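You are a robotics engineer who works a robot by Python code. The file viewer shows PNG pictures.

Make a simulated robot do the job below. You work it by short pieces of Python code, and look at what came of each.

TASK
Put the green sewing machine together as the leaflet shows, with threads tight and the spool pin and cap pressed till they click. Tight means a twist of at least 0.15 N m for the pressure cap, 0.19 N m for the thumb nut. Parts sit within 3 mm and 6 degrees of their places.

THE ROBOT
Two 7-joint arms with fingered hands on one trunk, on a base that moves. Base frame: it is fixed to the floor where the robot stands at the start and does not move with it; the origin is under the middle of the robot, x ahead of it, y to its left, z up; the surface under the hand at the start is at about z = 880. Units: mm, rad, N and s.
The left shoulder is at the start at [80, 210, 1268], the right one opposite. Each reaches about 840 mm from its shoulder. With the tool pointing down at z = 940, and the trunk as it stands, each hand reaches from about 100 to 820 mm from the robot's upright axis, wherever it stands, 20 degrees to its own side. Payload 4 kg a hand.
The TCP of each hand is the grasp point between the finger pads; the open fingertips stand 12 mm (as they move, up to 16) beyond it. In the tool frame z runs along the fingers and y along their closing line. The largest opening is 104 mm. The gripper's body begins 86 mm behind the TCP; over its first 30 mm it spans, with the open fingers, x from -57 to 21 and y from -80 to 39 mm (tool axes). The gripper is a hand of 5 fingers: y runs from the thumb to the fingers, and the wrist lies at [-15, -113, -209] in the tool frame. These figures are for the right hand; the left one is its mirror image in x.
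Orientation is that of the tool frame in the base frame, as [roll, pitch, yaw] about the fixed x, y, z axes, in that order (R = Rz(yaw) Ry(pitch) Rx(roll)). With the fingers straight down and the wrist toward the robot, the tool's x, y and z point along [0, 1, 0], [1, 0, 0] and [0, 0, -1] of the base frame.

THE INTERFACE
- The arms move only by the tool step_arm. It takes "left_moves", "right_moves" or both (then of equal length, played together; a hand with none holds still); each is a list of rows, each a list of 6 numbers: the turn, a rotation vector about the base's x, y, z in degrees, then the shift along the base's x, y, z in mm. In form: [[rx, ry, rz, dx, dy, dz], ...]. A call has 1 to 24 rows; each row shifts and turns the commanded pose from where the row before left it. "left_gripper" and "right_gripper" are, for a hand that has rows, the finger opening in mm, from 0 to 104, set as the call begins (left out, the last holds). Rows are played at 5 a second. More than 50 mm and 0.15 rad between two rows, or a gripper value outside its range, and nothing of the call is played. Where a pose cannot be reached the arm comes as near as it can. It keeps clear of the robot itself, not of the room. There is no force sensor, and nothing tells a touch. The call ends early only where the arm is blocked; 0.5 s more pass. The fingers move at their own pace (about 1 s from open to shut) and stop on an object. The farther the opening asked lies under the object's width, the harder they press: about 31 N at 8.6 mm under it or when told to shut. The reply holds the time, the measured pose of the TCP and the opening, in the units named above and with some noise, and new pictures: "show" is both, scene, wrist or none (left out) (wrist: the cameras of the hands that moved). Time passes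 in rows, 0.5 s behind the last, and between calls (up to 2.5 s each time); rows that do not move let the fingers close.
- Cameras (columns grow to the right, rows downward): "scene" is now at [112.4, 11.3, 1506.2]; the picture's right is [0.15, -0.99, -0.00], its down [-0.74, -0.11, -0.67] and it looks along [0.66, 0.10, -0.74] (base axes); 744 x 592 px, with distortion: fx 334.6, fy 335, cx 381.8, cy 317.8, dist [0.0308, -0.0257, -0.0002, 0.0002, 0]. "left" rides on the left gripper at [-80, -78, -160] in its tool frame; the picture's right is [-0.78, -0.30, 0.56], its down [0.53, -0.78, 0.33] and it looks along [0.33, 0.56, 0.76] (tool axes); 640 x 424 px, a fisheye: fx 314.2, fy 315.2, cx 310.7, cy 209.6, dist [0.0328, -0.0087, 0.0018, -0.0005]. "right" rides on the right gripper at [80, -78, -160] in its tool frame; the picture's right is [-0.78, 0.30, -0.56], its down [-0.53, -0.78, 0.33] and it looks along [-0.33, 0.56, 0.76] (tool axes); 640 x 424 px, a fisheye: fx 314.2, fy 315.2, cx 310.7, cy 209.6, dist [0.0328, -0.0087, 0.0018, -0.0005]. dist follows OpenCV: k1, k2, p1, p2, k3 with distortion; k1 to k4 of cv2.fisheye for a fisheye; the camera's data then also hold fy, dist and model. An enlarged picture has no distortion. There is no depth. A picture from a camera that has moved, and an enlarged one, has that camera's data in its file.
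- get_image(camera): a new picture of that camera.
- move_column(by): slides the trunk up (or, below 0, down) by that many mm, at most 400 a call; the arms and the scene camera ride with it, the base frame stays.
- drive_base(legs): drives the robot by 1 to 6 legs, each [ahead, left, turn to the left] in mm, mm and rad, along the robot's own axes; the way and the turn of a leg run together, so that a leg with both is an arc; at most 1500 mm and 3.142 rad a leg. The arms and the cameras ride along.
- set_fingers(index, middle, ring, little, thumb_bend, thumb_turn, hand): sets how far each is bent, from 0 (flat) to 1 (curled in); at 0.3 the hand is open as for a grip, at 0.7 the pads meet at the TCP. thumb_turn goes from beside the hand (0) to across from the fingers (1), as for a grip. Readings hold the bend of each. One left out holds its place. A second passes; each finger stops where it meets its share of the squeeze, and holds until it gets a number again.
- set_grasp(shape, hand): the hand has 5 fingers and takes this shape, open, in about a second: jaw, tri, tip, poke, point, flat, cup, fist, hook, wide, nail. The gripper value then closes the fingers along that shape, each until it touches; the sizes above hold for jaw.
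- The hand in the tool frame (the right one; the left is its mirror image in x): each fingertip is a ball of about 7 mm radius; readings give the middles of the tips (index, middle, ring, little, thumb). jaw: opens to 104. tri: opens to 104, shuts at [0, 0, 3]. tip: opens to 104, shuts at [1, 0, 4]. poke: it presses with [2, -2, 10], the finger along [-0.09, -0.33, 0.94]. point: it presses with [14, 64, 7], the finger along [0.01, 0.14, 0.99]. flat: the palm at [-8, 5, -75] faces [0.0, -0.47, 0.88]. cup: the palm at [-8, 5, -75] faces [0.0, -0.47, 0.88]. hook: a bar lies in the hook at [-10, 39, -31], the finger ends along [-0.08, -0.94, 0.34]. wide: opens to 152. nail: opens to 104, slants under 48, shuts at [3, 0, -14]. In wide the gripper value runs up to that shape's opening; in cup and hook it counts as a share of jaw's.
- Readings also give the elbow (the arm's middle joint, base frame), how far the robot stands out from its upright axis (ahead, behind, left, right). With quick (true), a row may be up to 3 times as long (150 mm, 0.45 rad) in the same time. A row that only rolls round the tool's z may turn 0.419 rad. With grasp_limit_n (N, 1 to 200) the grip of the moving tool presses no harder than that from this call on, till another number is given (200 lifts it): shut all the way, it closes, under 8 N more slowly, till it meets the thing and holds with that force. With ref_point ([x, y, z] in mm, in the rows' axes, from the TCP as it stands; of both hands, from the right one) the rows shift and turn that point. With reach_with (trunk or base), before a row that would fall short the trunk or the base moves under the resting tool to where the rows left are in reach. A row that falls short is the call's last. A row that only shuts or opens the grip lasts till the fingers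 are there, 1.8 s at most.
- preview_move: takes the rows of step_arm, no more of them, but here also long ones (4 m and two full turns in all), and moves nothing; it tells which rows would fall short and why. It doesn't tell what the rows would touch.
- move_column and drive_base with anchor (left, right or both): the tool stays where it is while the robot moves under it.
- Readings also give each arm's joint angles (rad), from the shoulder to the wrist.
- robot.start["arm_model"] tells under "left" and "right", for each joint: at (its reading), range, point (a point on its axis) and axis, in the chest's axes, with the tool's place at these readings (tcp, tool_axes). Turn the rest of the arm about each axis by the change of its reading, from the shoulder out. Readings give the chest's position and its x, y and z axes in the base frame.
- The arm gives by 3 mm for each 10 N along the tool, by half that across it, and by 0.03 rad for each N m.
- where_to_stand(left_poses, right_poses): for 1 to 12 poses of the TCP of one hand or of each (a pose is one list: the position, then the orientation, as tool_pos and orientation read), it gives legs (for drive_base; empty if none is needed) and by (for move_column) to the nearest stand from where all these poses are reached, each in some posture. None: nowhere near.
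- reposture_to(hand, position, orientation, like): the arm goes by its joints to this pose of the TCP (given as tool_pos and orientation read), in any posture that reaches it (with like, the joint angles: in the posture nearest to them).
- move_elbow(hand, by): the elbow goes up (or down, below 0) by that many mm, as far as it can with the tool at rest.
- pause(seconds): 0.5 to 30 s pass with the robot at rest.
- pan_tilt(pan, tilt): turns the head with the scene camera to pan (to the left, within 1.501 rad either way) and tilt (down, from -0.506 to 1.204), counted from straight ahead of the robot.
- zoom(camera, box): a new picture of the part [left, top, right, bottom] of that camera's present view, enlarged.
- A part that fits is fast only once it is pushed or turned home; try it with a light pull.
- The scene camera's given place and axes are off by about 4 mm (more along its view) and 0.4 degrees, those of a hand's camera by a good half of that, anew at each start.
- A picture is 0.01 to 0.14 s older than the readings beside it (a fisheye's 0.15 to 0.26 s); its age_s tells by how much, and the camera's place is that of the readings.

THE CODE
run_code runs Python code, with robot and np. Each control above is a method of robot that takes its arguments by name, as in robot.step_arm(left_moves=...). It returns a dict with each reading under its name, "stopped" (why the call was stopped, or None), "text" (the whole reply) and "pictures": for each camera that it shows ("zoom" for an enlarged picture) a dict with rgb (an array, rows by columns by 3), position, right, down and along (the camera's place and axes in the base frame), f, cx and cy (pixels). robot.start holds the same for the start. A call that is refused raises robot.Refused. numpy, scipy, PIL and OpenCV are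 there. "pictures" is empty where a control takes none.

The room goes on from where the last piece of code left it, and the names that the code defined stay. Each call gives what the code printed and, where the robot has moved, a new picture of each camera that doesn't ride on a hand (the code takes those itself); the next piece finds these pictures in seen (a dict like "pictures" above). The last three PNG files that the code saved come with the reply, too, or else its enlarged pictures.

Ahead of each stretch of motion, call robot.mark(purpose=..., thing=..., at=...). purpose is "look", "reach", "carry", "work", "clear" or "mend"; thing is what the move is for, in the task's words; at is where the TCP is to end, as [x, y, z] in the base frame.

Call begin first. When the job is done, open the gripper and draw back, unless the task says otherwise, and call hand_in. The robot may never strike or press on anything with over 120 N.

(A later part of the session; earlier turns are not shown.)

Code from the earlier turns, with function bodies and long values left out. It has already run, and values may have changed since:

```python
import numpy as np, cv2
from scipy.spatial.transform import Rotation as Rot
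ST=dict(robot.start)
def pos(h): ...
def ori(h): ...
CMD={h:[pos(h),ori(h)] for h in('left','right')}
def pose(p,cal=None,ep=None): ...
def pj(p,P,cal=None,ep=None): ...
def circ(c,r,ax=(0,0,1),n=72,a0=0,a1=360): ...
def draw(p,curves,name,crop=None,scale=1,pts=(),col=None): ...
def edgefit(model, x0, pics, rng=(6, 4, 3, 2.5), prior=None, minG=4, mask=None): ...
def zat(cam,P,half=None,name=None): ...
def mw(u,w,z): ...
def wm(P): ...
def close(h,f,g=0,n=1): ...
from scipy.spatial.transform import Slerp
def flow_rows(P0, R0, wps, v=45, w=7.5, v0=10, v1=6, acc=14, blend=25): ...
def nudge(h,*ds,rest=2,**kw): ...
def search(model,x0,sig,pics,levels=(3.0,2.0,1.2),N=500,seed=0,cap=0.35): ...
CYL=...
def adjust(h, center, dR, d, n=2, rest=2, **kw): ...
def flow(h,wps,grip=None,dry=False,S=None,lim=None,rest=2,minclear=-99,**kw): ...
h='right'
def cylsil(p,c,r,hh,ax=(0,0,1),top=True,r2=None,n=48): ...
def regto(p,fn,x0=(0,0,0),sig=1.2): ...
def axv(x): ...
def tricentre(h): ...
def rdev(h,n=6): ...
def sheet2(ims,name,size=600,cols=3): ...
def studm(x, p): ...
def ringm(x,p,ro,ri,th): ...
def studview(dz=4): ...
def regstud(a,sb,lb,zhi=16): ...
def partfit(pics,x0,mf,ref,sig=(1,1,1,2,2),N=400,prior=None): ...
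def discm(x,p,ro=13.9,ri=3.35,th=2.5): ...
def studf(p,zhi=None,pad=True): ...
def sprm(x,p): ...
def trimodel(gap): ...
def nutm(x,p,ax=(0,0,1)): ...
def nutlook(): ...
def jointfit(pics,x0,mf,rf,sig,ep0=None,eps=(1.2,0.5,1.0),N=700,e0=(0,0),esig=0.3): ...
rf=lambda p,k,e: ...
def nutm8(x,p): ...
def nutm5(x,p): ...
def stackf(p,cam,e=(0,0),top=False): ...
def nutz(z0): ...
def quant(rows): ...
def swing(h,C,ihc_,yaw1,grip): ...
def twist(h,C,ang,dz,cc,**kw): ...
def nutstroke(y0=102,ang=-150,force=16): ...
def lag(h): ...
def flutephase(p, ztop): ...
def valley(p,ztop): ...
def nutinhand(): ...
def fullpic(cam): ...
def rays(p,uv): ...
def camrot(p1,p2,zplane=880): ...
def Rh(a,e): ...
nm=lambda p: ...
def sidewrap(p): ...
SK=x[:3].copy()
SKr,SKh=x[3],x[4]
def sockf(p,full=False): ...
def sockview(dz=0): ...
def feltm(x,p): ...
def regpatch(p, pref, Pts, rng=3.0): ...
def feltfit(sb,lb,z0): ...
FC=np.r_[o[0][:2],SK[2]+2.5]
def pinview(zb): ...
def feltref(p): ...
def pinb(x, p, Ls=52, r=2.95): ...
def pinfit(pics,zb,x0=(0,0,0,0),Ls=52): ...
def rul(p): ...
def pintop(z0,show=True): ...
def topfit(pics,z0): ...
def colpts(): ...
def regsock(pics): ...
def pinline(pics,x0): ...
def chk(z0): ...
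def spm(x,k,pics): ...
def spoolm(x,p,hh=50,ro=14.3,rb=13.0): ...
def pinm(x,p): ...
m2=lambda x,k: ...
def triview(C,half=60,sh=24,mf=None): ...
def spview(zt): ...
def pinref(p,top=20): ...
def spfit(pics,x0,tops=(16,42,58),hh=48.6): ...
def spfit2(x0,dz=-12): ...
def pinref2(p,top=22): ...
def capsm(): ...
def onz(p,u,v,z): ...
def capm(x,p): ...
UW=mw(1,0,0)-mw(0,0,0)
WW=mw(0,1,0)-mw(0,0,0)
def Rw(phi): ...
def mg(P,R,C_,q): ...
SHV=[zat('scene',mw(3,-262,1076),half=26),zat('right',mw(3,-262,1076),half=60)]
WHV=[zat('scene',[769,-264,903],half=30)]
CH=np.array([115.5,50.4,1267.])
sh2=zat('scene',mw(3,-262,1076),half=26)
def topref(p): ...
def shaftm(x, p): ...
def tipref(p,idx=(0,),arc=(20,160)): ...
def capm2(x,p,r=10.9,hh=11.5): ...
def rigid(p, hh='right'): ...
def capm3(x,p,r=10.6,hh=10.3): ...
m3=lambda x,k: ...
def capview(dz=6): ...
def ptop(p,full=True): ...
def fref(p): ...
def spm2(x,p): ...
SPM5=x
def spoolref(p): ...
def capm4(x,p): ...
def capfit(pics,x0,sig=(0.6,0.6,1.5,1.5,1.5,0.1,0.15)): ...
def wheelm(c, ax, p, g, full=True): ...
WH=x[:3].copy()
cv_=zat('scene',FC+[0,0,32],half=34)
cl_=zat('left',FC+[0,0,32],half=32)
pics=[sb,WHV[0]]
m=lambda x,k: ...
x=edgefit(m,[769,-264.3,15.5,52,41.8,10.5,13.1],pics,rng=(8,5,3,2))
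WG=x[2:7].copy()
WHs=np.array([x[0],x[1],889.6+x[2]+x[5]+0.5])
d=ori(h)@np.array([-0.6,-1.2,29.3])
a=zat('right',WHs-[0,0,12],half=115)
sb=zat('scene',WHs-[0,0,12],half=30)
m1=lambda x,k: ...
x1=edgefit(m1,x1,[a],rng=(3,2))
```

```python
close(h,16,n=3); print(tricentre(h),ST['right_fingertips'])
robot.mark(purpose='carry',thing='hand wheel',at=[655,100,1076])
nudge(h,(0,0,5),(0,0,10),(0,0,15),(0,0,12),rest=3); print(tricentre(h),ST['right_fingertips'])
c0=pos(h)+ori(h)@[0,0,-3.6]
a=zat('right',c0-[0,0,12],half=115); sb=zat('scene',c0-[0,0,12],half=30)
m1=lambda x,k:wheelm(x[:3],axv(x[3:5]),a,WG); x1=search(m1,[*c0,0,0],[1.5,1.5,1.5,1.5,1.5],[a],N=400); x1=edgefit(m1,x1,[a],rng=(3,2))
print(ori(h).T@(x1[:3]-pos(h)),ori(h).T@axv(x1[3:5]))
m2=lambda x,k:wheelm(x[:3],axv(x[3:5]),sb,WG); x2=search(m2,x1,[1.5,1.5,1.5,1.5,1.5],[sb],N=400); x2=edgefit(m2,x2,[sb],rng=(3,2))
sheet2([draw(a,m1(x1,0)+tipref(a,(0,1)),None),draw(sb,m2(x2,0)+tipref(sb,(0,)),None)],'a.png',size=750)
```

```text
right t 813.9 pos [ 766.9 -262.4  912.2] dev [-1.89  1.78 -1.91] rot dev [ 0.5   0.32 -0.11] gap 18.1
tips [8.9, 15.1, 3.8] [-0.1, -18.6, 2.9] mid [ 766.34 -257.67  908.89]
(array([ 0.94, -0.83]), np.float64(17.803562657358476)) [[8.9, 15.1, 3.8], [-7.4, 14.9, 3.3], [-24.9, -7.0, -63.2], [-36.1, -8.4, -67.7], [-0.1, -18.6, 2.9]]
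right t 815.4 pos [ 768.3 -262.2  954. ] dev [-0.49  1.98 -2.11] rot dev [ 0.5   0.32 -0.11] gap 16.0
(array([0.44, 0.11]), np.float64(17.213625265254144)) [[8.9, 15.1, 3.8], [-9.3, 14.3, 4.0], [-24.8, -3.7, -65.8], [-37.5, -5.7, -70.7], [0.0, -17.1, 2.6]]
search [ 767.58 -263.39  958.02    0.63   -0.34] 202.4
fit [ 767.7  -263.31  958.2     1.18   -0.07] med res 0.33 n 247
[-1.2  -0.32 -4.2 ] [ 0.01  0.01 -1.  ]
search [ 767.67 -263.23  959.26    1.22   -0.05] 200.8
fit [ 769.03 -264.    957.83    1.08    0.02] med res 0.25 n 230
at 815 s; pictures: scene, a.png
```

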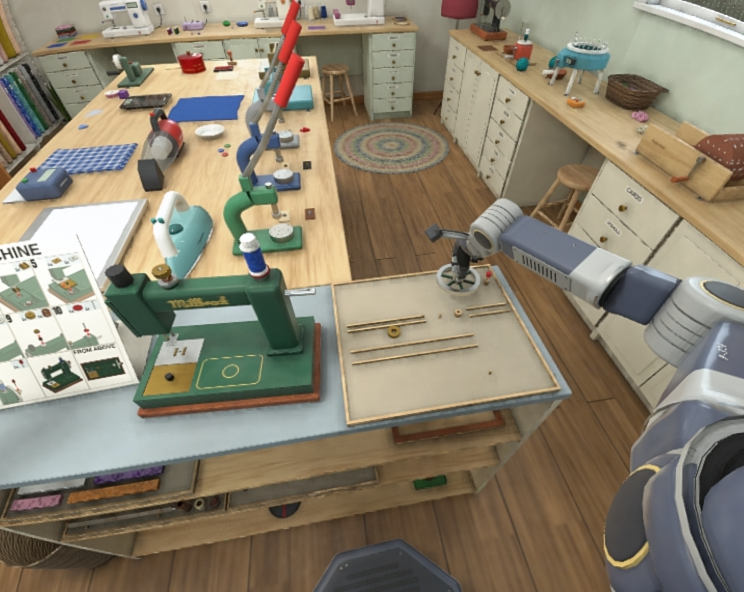

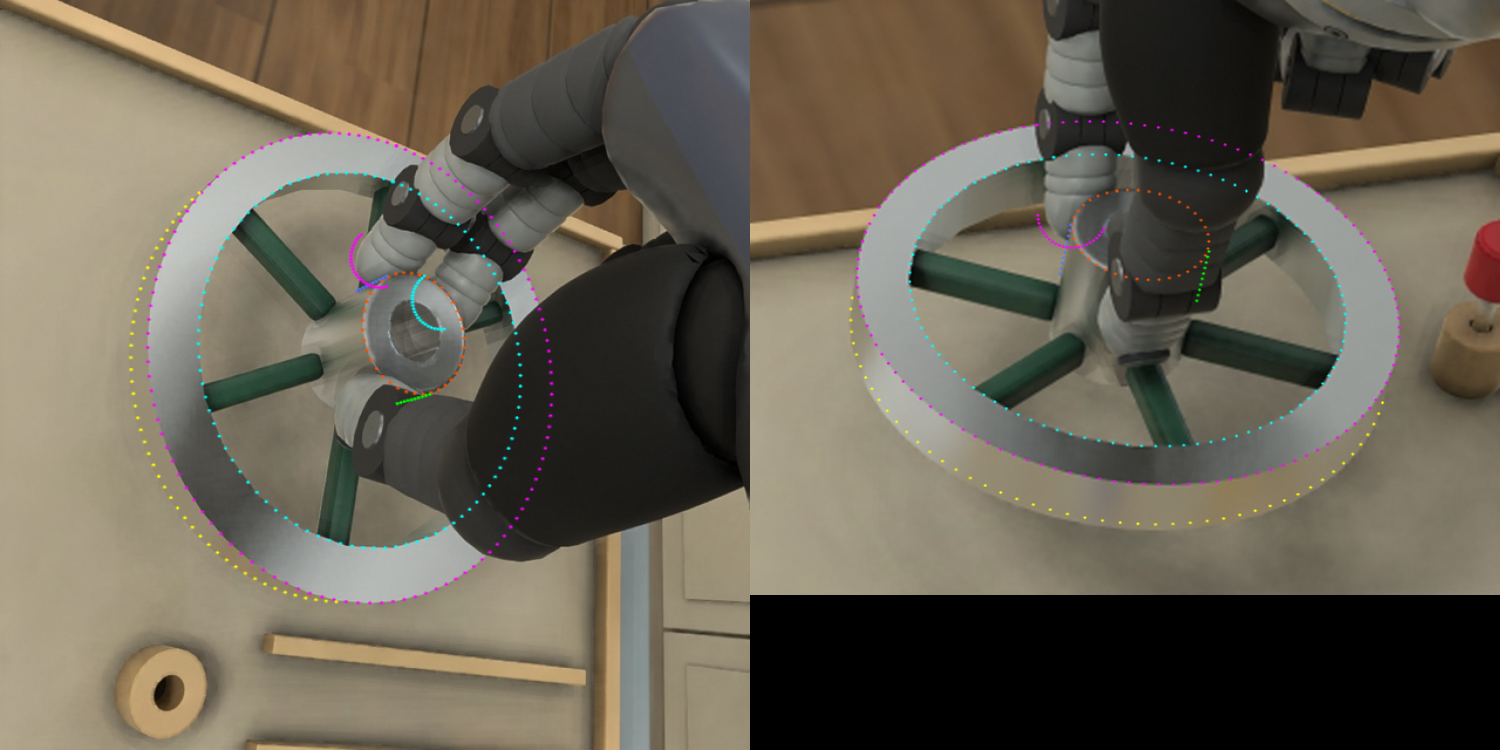

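```python
WG[3]=12.0
pics=[SHV[0],SHV[1],sh2]
def fref2(p): s=cylsil(p,FC,16,2.5,top=False); return [s[0],s[1]]
def shaftm(x,p):
    ax=np.array([np.sin(np.radians(x[3])),np.cos(np.radians(x[3])),np.tan(np.radians(x[4]))]); ax/=np.linalg.norm(ax); c=np.array(x[:3])
    s=cylsil(p,c+ax*0.8,x[5],50,-ax); v=pose(p)[0]-c; v-=ax*(v@ax); v/=np.linalg.norm(v); e=np.cross(ax,v); A=np.radians(np.linspace(-70,70,20))
    far=1 if (pose(p)[0]-c)@ax>0 else -1
    end=c+(x[5]-0.8)*(far*np.outer(np.cos(A),v)+np.outer(np.sin(A),e))
    hc=c+ax*x[6]+[0,0,x[5]]; hole=circ(hc,2.3,n=24); dd=(hole-hc); lat=dd-np.outer(dd@ax,ax); hole[:,2]-=x[5]-np.sqrt(x[5]**2-(lat**2).sum(1))
    return [np.linspace(q[0],q[-1],50) for q in s[2:]]+[end,hole]
m=lambda x,k:shaftm(x,pics[k]); x=search(m,[*mw(3,-292,1076),5.67,0,6,11],[1,1,1,0.3,0.3,0.1,0.6],pics,N=400); x=edgefit(m,x,pics,rng=(3,2)); SHX=x.copy(); print(wm(x[:3]))
sheet2([draw(p_,m(x,k),None) for k,p_ in enumerate(pics)],'a.png',size=640)
```

```text
search [ 656.63   68.28 1073.76    5.87    0.34    5.83   10.91] 336.3
fit [ 656.76   68.37 1073.82    6.16   -0.45    5.89   10.72] med res 0.44 n 396
[   4.49 -292.26 1073.82]
at 815 s; pictures: a.png
```

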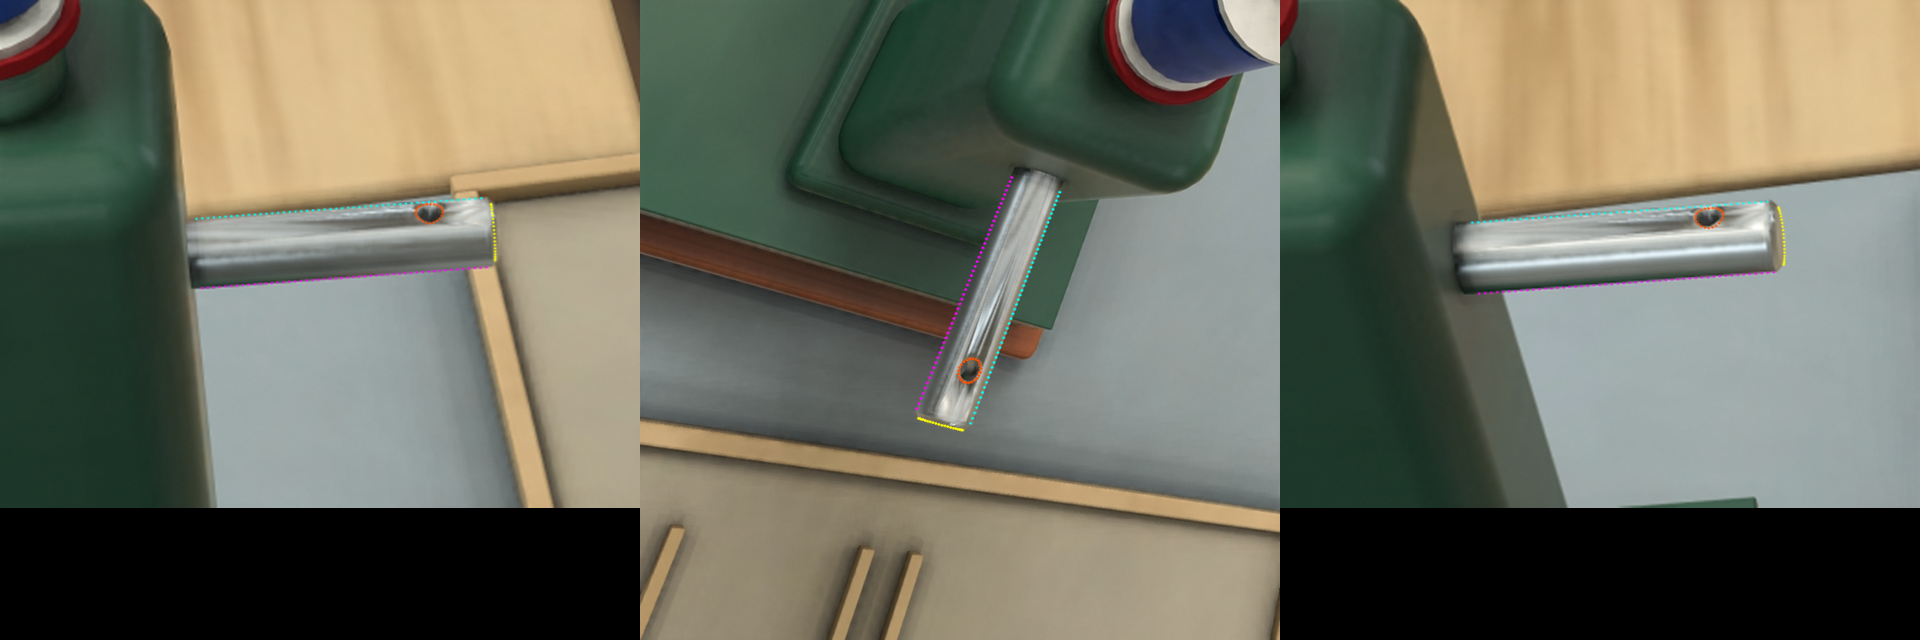

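```python
SE=mw(3.3,-292.2,1075.1); WU=WW/np.linalg.norm(WW)
IHW=np.array([0.2,0,-3.8])
A_=np.radians(np.arange(0,360,12)); ringS=np.c_[46*np.cos(A_),46*np.sin(A_),np.full(len(A_),17.8),np.full(len(A_),8)]
SW=np.vstack([trimodel(18),ringS])
R60=Rw(60)
Pt=SE-WU*(27.6+8)-R60@IHW-[-0.8,1.8,-1.0]
print(np.degrees(Rot.from_matrix(R60@CMD[h][1].T).magnitude()))
sl=Slerp([0,1],Rot.from_matrix([CMD[h][1],R60]))
wps=[(CMD[h][0]+[-8,15,45],sl(0.08).as_matrix()),(Pt-WU*75+[8,0,0],R60),(Pt,R60)]
flow(h,wps,S=SW,dry=True)
rows,PP,RR=flow_rows(*CMD[h],wps); q=np.array(ST['right_joint angles'])
for P_,R_ in list(zip(PP,RR))[::3]+[(Pt+WU*62,R60)]:
    q,s=mg(P_,R_,CH,q); print(P_.round(0),s,q.round(2))
```

```text
100.54945250279852
rows 19 near {} | every row is in reach
[ 769. -264.  956.] ok0.84/1 [ 0.78  1.33 -1.59  1.15  0.9  -0.96  0.81]
[ 757. -242. 1004.] ok0.80/1 [ 0.79  1.36 -1.45  1.18  1.06 -1.12  0.82]
[ 732. -193. 1021.] ok0.73/5 [ 0.79  1.26 -1.24  1.21  1.17 -1.28  0.94]
[ 708. -145. 1038.] ok0.63/5 [ 0.8   1.13 -1.08  1.28  1.26 -1.38  1.14]
[ 683.  -97. 1055.] ok0.62/5 [ 0.82  0.97 -0.98  1.4   1.33 -1.38  1.38]
[ 658.  -49. 1073.] ok0.70/5 [ 0.84  0.75 -0.93  1.55  1.37 -1.31  1.63]
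[ 653.   29. 1076.] ok0.86/5 [ 0.73  0.72 -1.02  1.62  1.28 -1.14  1.84]
[ 659.   97. 1076.] ok0.99/3 [ 0.56  0.78 -1.07  1.58  1.19 -1.01  2.  ]
at 815 s; pictures: scene
```

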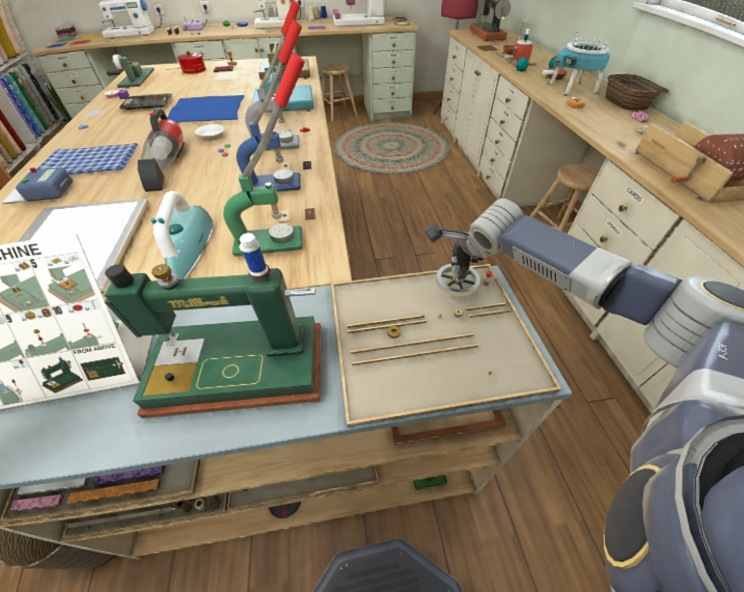

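```python
flow(h,wps,S=SW,rest=4); print(tricentre(h),ST['right_fingertips'])
SHM=np.r_[SE,5.67,0,5.9,10.7]
def wview():
    c=pos(h)+ori(h)@[0,0,18]
    return zat('right',c,half=125),zat('scene',c+WU*18,half=46),zat('left',c,half=42)
pics=wview(); c0=pos(h)+ori(h)@IHW; ax0=-ori(h)[:,2]
sheet2([draw(p_,wheelm(c0,ax0,p_,WG)+shaftm(SHM,p_),None) for p_ in pics],'a.png',size=800,cols=2)
```

```text
rows 19 near {} | every row is in reach
right t 820.3 pos [ 652.4   37.2 1074.7] dev [-0.67  2.08 -1.3 ] rot dev [ 0.19 -0.04 -0.24] gap 15.7
elbow [329.3, -341.1, 1074.1] [0.829, 0.894, -1.278, 1.632, 1.424, -0.946, 1.899]
(array([-1.1 , -0.02]), np.float64(17.11692657214399)) [[9.9, 13.1, 4.0], [-8.1, 15.6, 4.3], [-24.8, -3.7, -65.8], [-37.5, -5.7, -70.7], [0.0, -17.1, 2.6]]
at 820 s; pictures: scene, a.png
```

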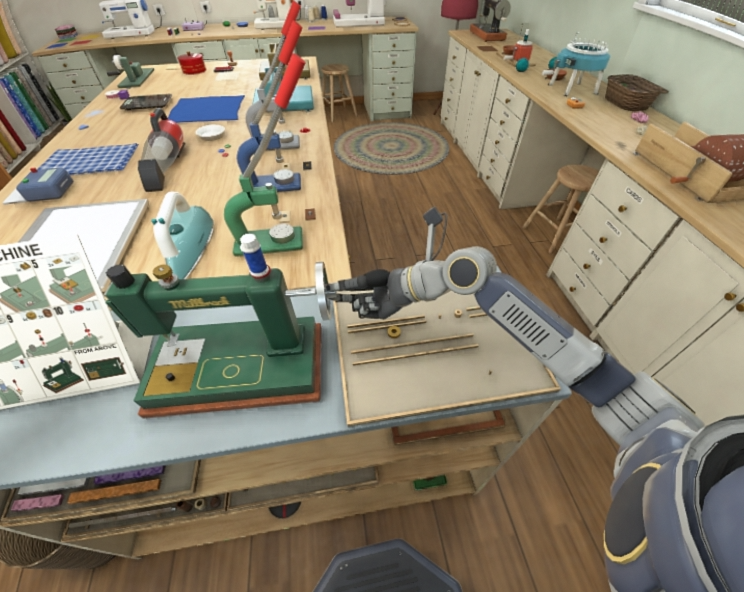

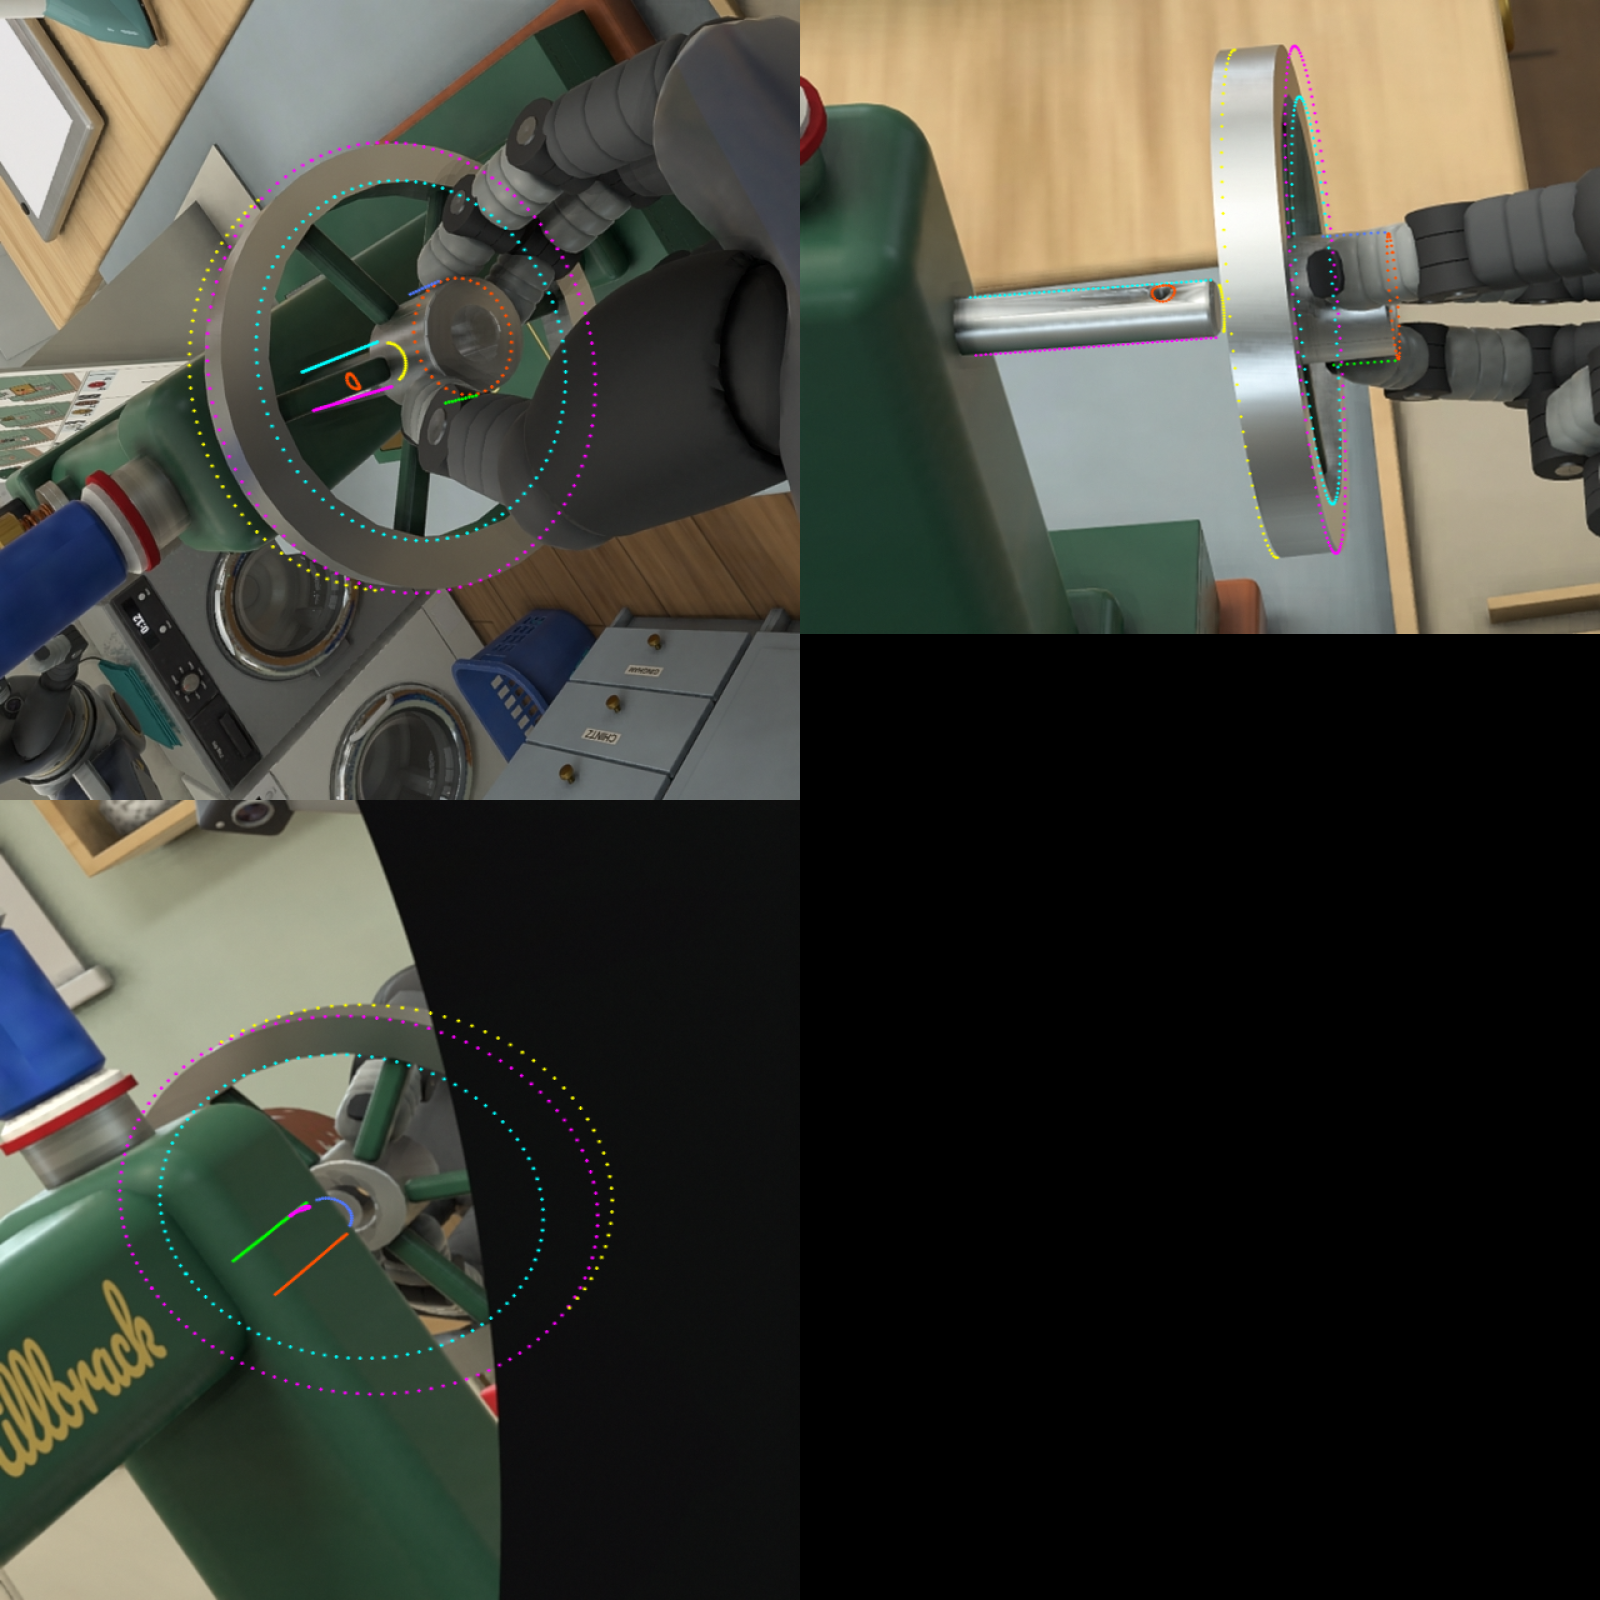

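```python
def wax(x): # axis from the rim toward the long hub end; x = (toward +u, toward +z) in degrees
    v=-WU+np.tan(np.radians(x[0]))*UW+np.tan(np.radians(x[1]))*np.array([0,0,1.]); return v/np.linalg.norm(v)
def visible(p,c,mask):
    uv=pj(p,c); return c[mask(uv)]
def wref(p):
    if p['cam']=='scene': return shaftm(SHM,p)[:2]+[shaftm(SHM,p)[3]]*2
    o=feltref(p) if p['cam']=='left' else [q for q in cylsil(p,FC,16,2.5,top=False)]+[np.linspace(q[0],q[-1],10) for q in cylsil(p,SK,SKr,12)[2:]]
    s=spoolm(SPM5[:5],p,50,14.45,13.2); return o+[s[4][18:],s[5][18:]]
def wmod(x,p):
    ax=wax(x[3:5]); ci=np.array(x[:3]); c=ci+ax*x[5]   # x[:3]: centre of the hub's inner end
    if p['cam']=='left':
        b=c-ax*(WG[0]+WG[3])
        return [circ(b,WG[1],ax,n=50,a0=LA[0],a1=LA[1]),circ(b,WG[2],ax,n=50,a0=LA[0],a1=LA[1]),circ(ci,12.8,ax,n=40,a0=LA[2],a1=LA[3]),circ(ci,6.5,ax,n=24,a0=LA[2],a1=LA[3])]
    o=wheelm(c,ax,p,WG)
    if p['cam']=='scene':
        s=cylsil(p,c-ax*WG[0],WG[1],WG[3],ax,n=96); o=o[:3]+[np.linspace(q[0],q[-1],14) for q in s[2:]]+o[4:]
    return o
def wview():
    c=pos(h)+ori(h)@[0,0,18]
    return zat('right',c+WU*12,half=140),zat('scene',c+WU*18,half=46),zat('left',c+[0,0,25],half=36)
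pics=wview()
cc=circ(SE,50,-WU,n=13); print(cc.round(0))
```

```text
[[ 705.   64. 1075.]
 [ 699.   64. 1100.]
 [ 680.   66. 1118.]
 [ 656.   69. 1125.]
 [ 631.   71. 1118.]
 [ 612.   73. 1100.]
 [ 606.   73. 1075.]
 [ 612.   73. 1050.]
 [ 631.   71. 1032.]
 [ 656.   69. 1025.]
 [ 680.   66. 1032.]
 [ 699.   64. 1050.]
 [ 705.   64. 1075.]]
at 820 s; pictures: 2381_zoom.png, 2383_zoom.png, 2385_zoom.png
```

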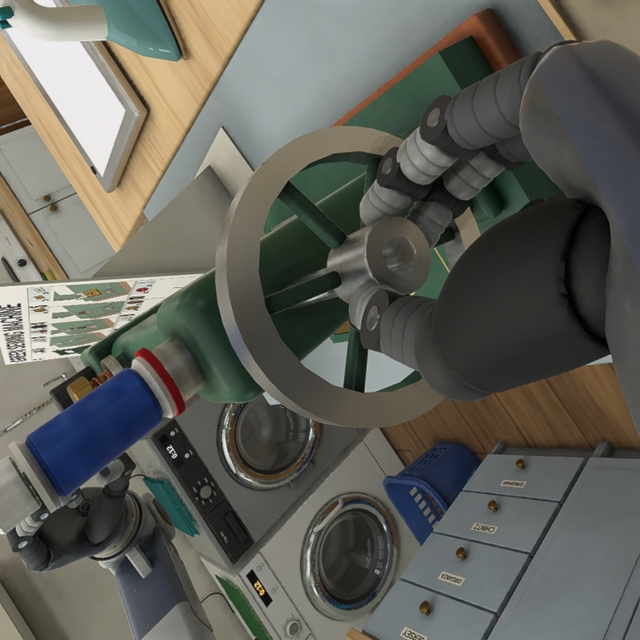

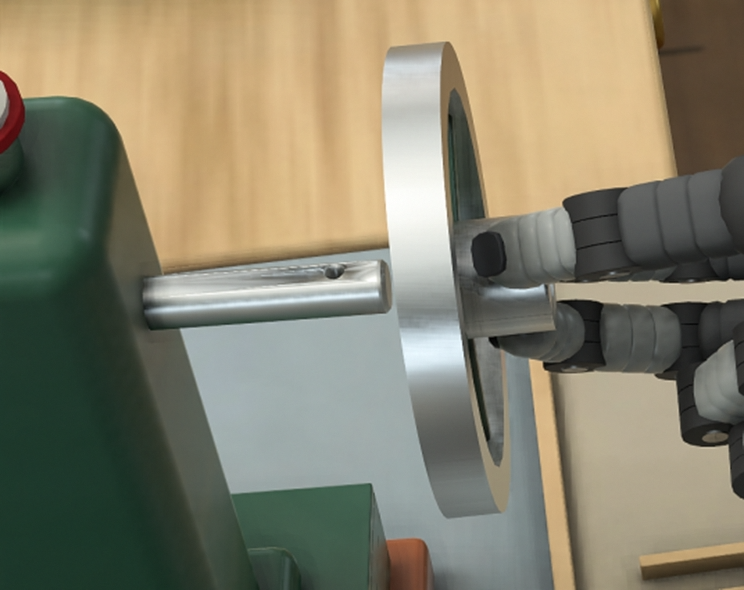

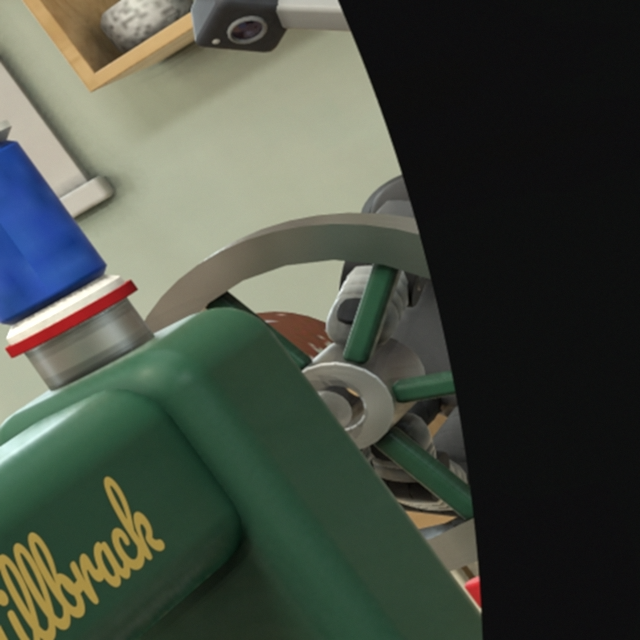

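```python
LA=(72,135,110,255)
for p_,s_ in zip(pics,(2.0,0.8,1.5)): regto(p_,wref,sig=s_)
ci0=pos(h)+ori(h)@(IHW+[0,0,27.6])
def wfit(pics,x0,sig=(1.2,1.2,1.2,2.5,2.5,0.3)):
    m=lambda x,k:wmod(x,pics[k]); x=search(m,x0,sig,pics,N=600); x=edgefit(m,x,pics,rng=(3,2),prior=[9,9,9,20,20,1])
    d=x[:3]-SE; print('bore - shaft end (u,w,z)',np.round([d@UW,d@WU,d[2]],2),'tilt (u,z)',x[3:5],'len',x[5])
    sheet2([draw(p_,m(x,k)+wref(p_)+([circ(SE+WU*0.5,5.8,-WU,n=20,a0=110,a1=255)] if k==2 else shaftm(SHM,p_)[:2] if k==0 else []),None) for k,p_ in enumerate(pics)],'a.png',size=850,cols=2); return x
xw=wfit(pics,[*ci0,-1,-3,27.6])
```

```text
search [ 1.57 -3.04] 92.8
fit [ 1.69 -3.17] med res 0.4 n 100
search [ 0.74 -0.06] 116.7
fit [0.51 0.15] med res 0.33 n 124
search [-1.21 -0.83] 86.1
fit [-1.34 -0.62] med res 0.41 n 94
search [ 655.1    61.58 1074.68    1.06    1.41   27.96] 625.1
fit [ 654.99   61.11 1074.83    1.02    1.36   27.57] med res 0.25 n 712
bore - shaft end (u,w,z) [ 0.14 -7.46 -0.27] tilt (u,z) [1.02 1.36] len 27.57279953664732
at 820 s; pictures: a.png
```

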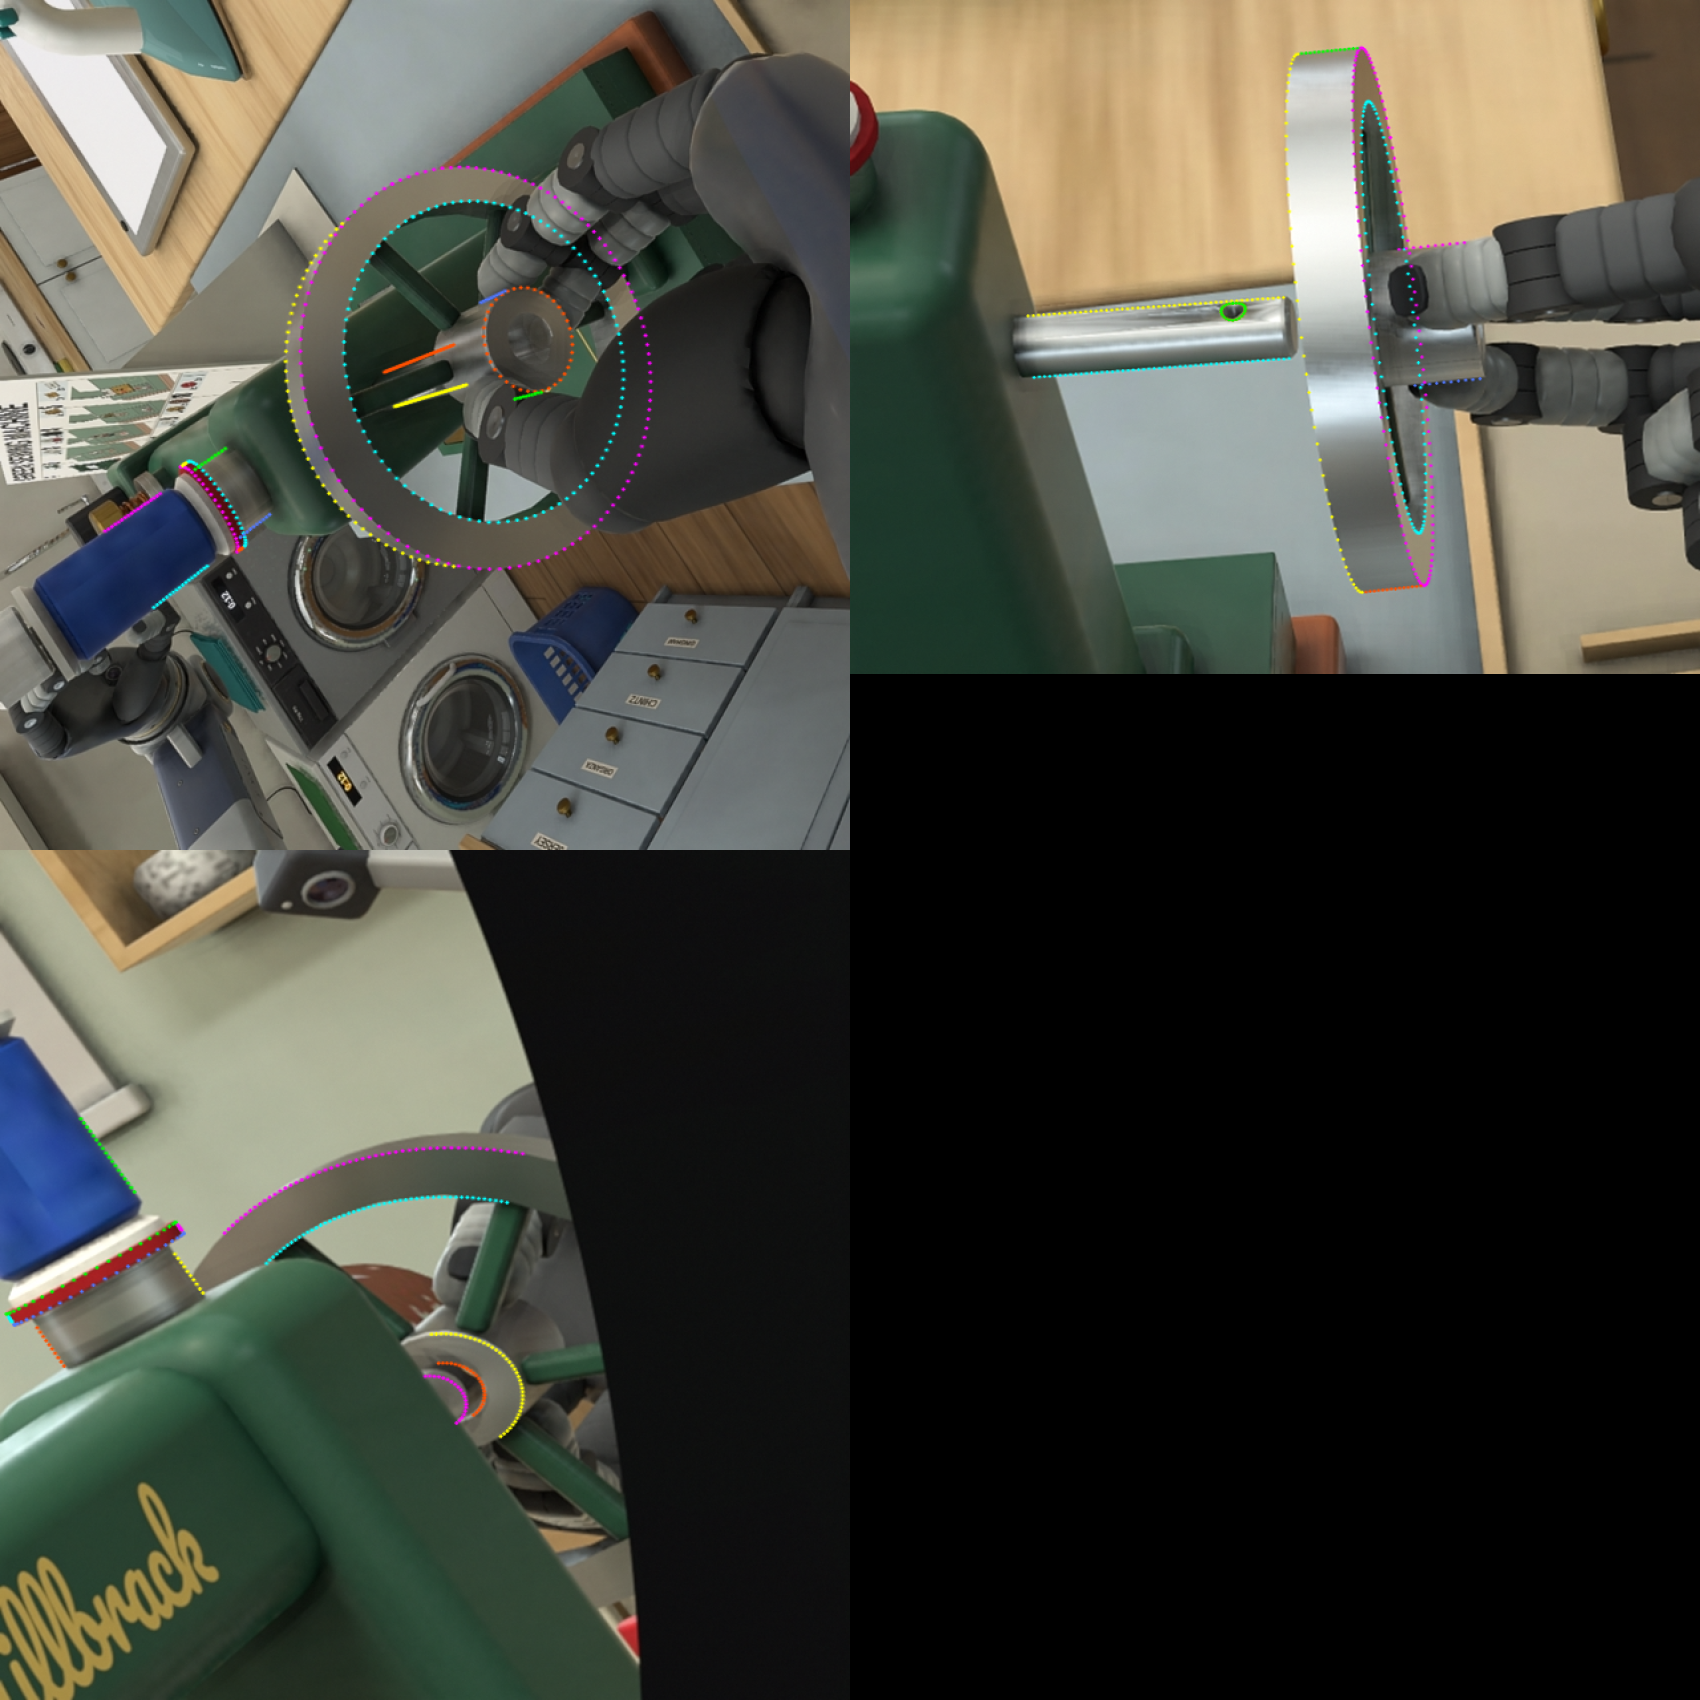

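```python
lz=zat('left',SE,half=14); lz['ep']=pics[2]['ep']; print(lz['position'],pics[2]['position'])
im1=draw(lz,[circ(SE+WU*0.6,5.9,-WU,n=24,a0=90,a1=265)]+wmod(xw,lz)[2:],None,crop=(200,200,440,440),scale=3.3); im2=draw(lz,[],None,crop=(200,200,440,440),scale=3.3)
sheet2([im1,im2],'a.png',size=800)
```

```text
[ 469.8  645.1 1148.6] [ 469.8  645.1 1148.6]
at 820 s; pictures: a.png
```

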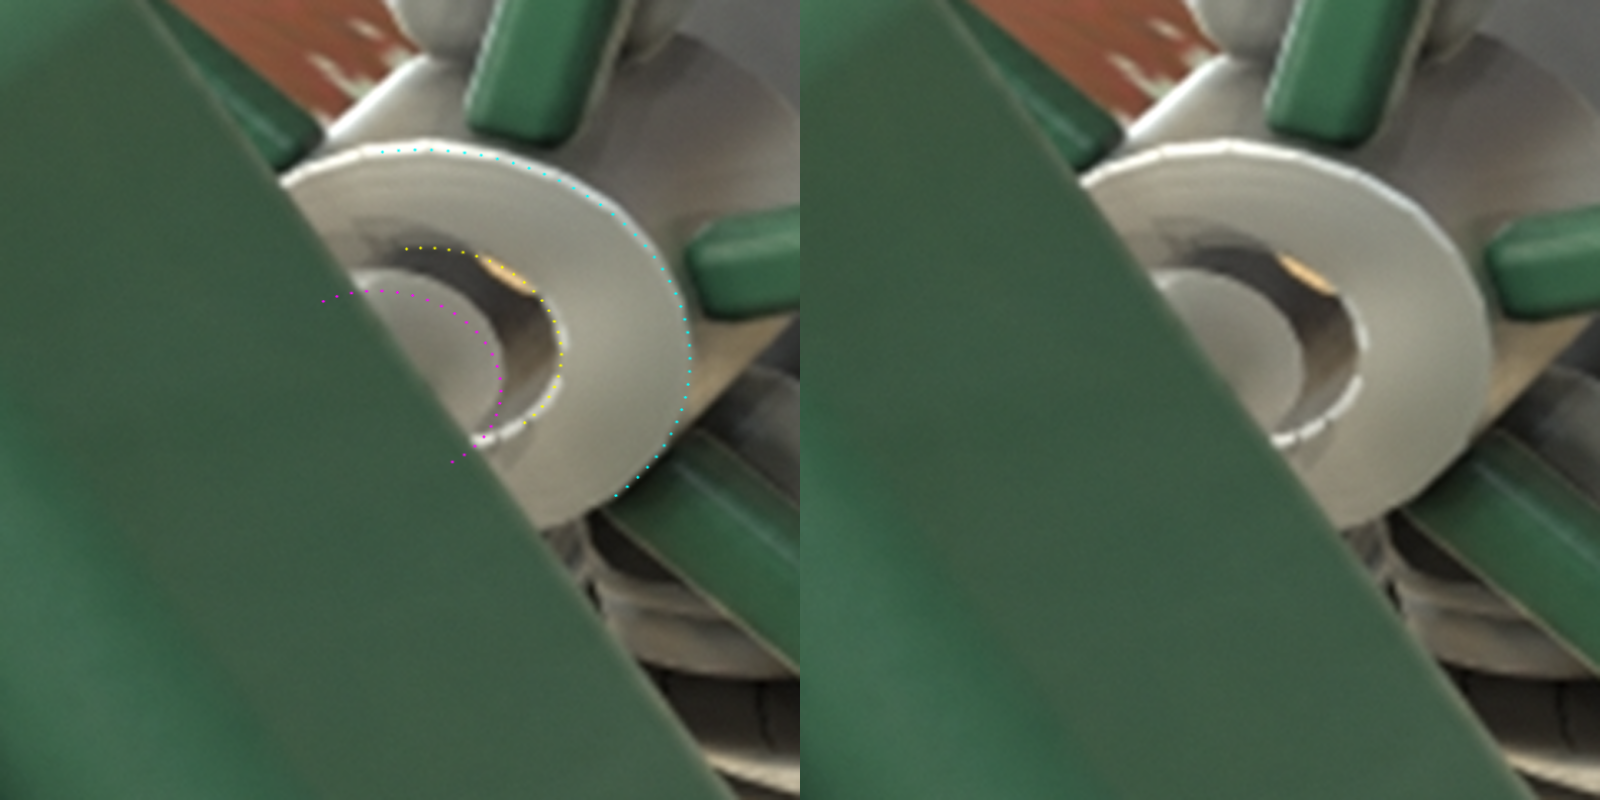

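```python
def sem(x,k):
    S_=SE+x[0]*UW+[0,0,x[1]]
    return [circ(S_+WU*0.6,5.9,-WU,n=30,a0=105,a1=245)] if k==0 else shaftm(np.r_[S_,SHM[3:]],pics[1])[:2]
x=search(sem,[-0.7,0.9],[0.4,0.4],[lz,pics[1]],N=150); x=edgefit(sem,x,[lz,pics[1]],rng=(3,2))
im1=draw(lz,sem(x,0)+wmod(xw,lz)[2:],'b.png',crop=(200,200,440,440),scale=3.3)
SE=SE+x[0]*UW+[0,0,x[1]]; SHM=np.r_[SE,SHM[3:]]; print(SE,wm(SE))
d=xw[:3]-SE; print(np.round([d@UW,d@WU,d[2]],2))
```

```text
search [-1.12  1.15] 108.5
fit [-0.88  1.04] med res 0.31 n 122
[ 654.71   68.63 1076.14] [   2.42 -292.2  1076.14]
[ 1.02 -7.46 -1.31]
at 820 s; pictures: b.png
```

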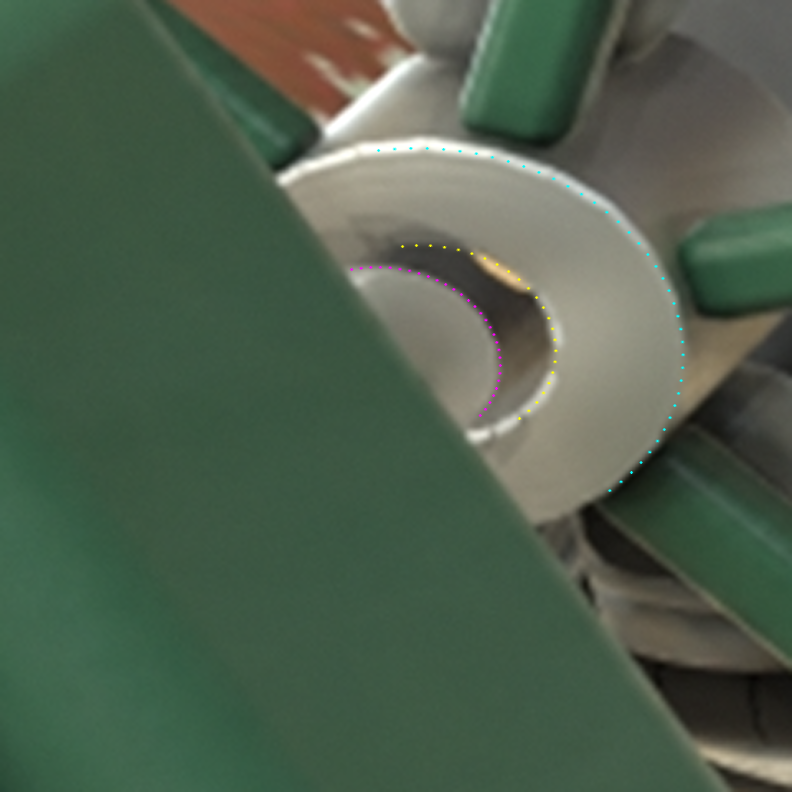

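```python
def rotto(a_,b_,k=1.0):
    v=np.cross(a_,b_); return Rot.from_rotvec(v*k).as_matrix()
def uwz(u,w,z): return u*UW+w*WU+np.array([0,0,z])
def wref(p):
    if p['cam']=='scene': return shaftm(SHM,p)[:2]+[shaftm(SHM,p)[3]]*2
    o=feltref(p) if p['cam']=='left' else [q for q in cylsil(p,FC,16,2.5,top=False)]+[np.linspace(q[0],q[-1],10) for q in cylsil(p,SK,SKr,12)[2:]]
    s=spoolm(SPM5[:5],p,50,14.45,13.2); return o+[s[4][18:],s[5][18:]]
adjust(h,xw[:3],rotto(wax(xw[3:5]),-WU),uwz(-0.85,5.3,1.1),n=3,rest=4)
def wcheck(x0,sig=(1,1,1,1,1,0.2)):
    pics=wview()
    for p_,s_ in zip(pics,(2.0,0.8,1.5)): regto(p_,wref,sig=s_)
    return wfit(pics,x0,sig),pics
xw,pics=wcheck([*(SE-WU*2),0,0,27.6])
```

```text
right t 822.0 pos [ 652.4   42.9 1074.2] dev [ 0.07  2.36 -2.33] rot dev [0.18 0.05 0.06] gap 15.7
search [ 0.51 -2.2 ] 91.6
fit [ 0.57 -2.42] med res 0.31 n 104
search [ 0.83 -0.09] 113.6
fit [0.82 0.18] med res 0.28 n 127
search [-1.25 -0.85] 85.3
fit [-1.37 -0.6 ] med res 0.39 n 92
search [ 656.01   66.96 1076.1     0.09    0.23   27.49] 624.8
fit [ 656.1    66.28 1075.98    0.22    0.2    26.72] med res 0.26 n 720
bore - shaft end (u,w,z) [ 1.62 -2.21 -0.16] tilt (u,z) [0.22 0.2 ] len 26.722843196090324
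at 822 s; pictures: scene, a.png
```

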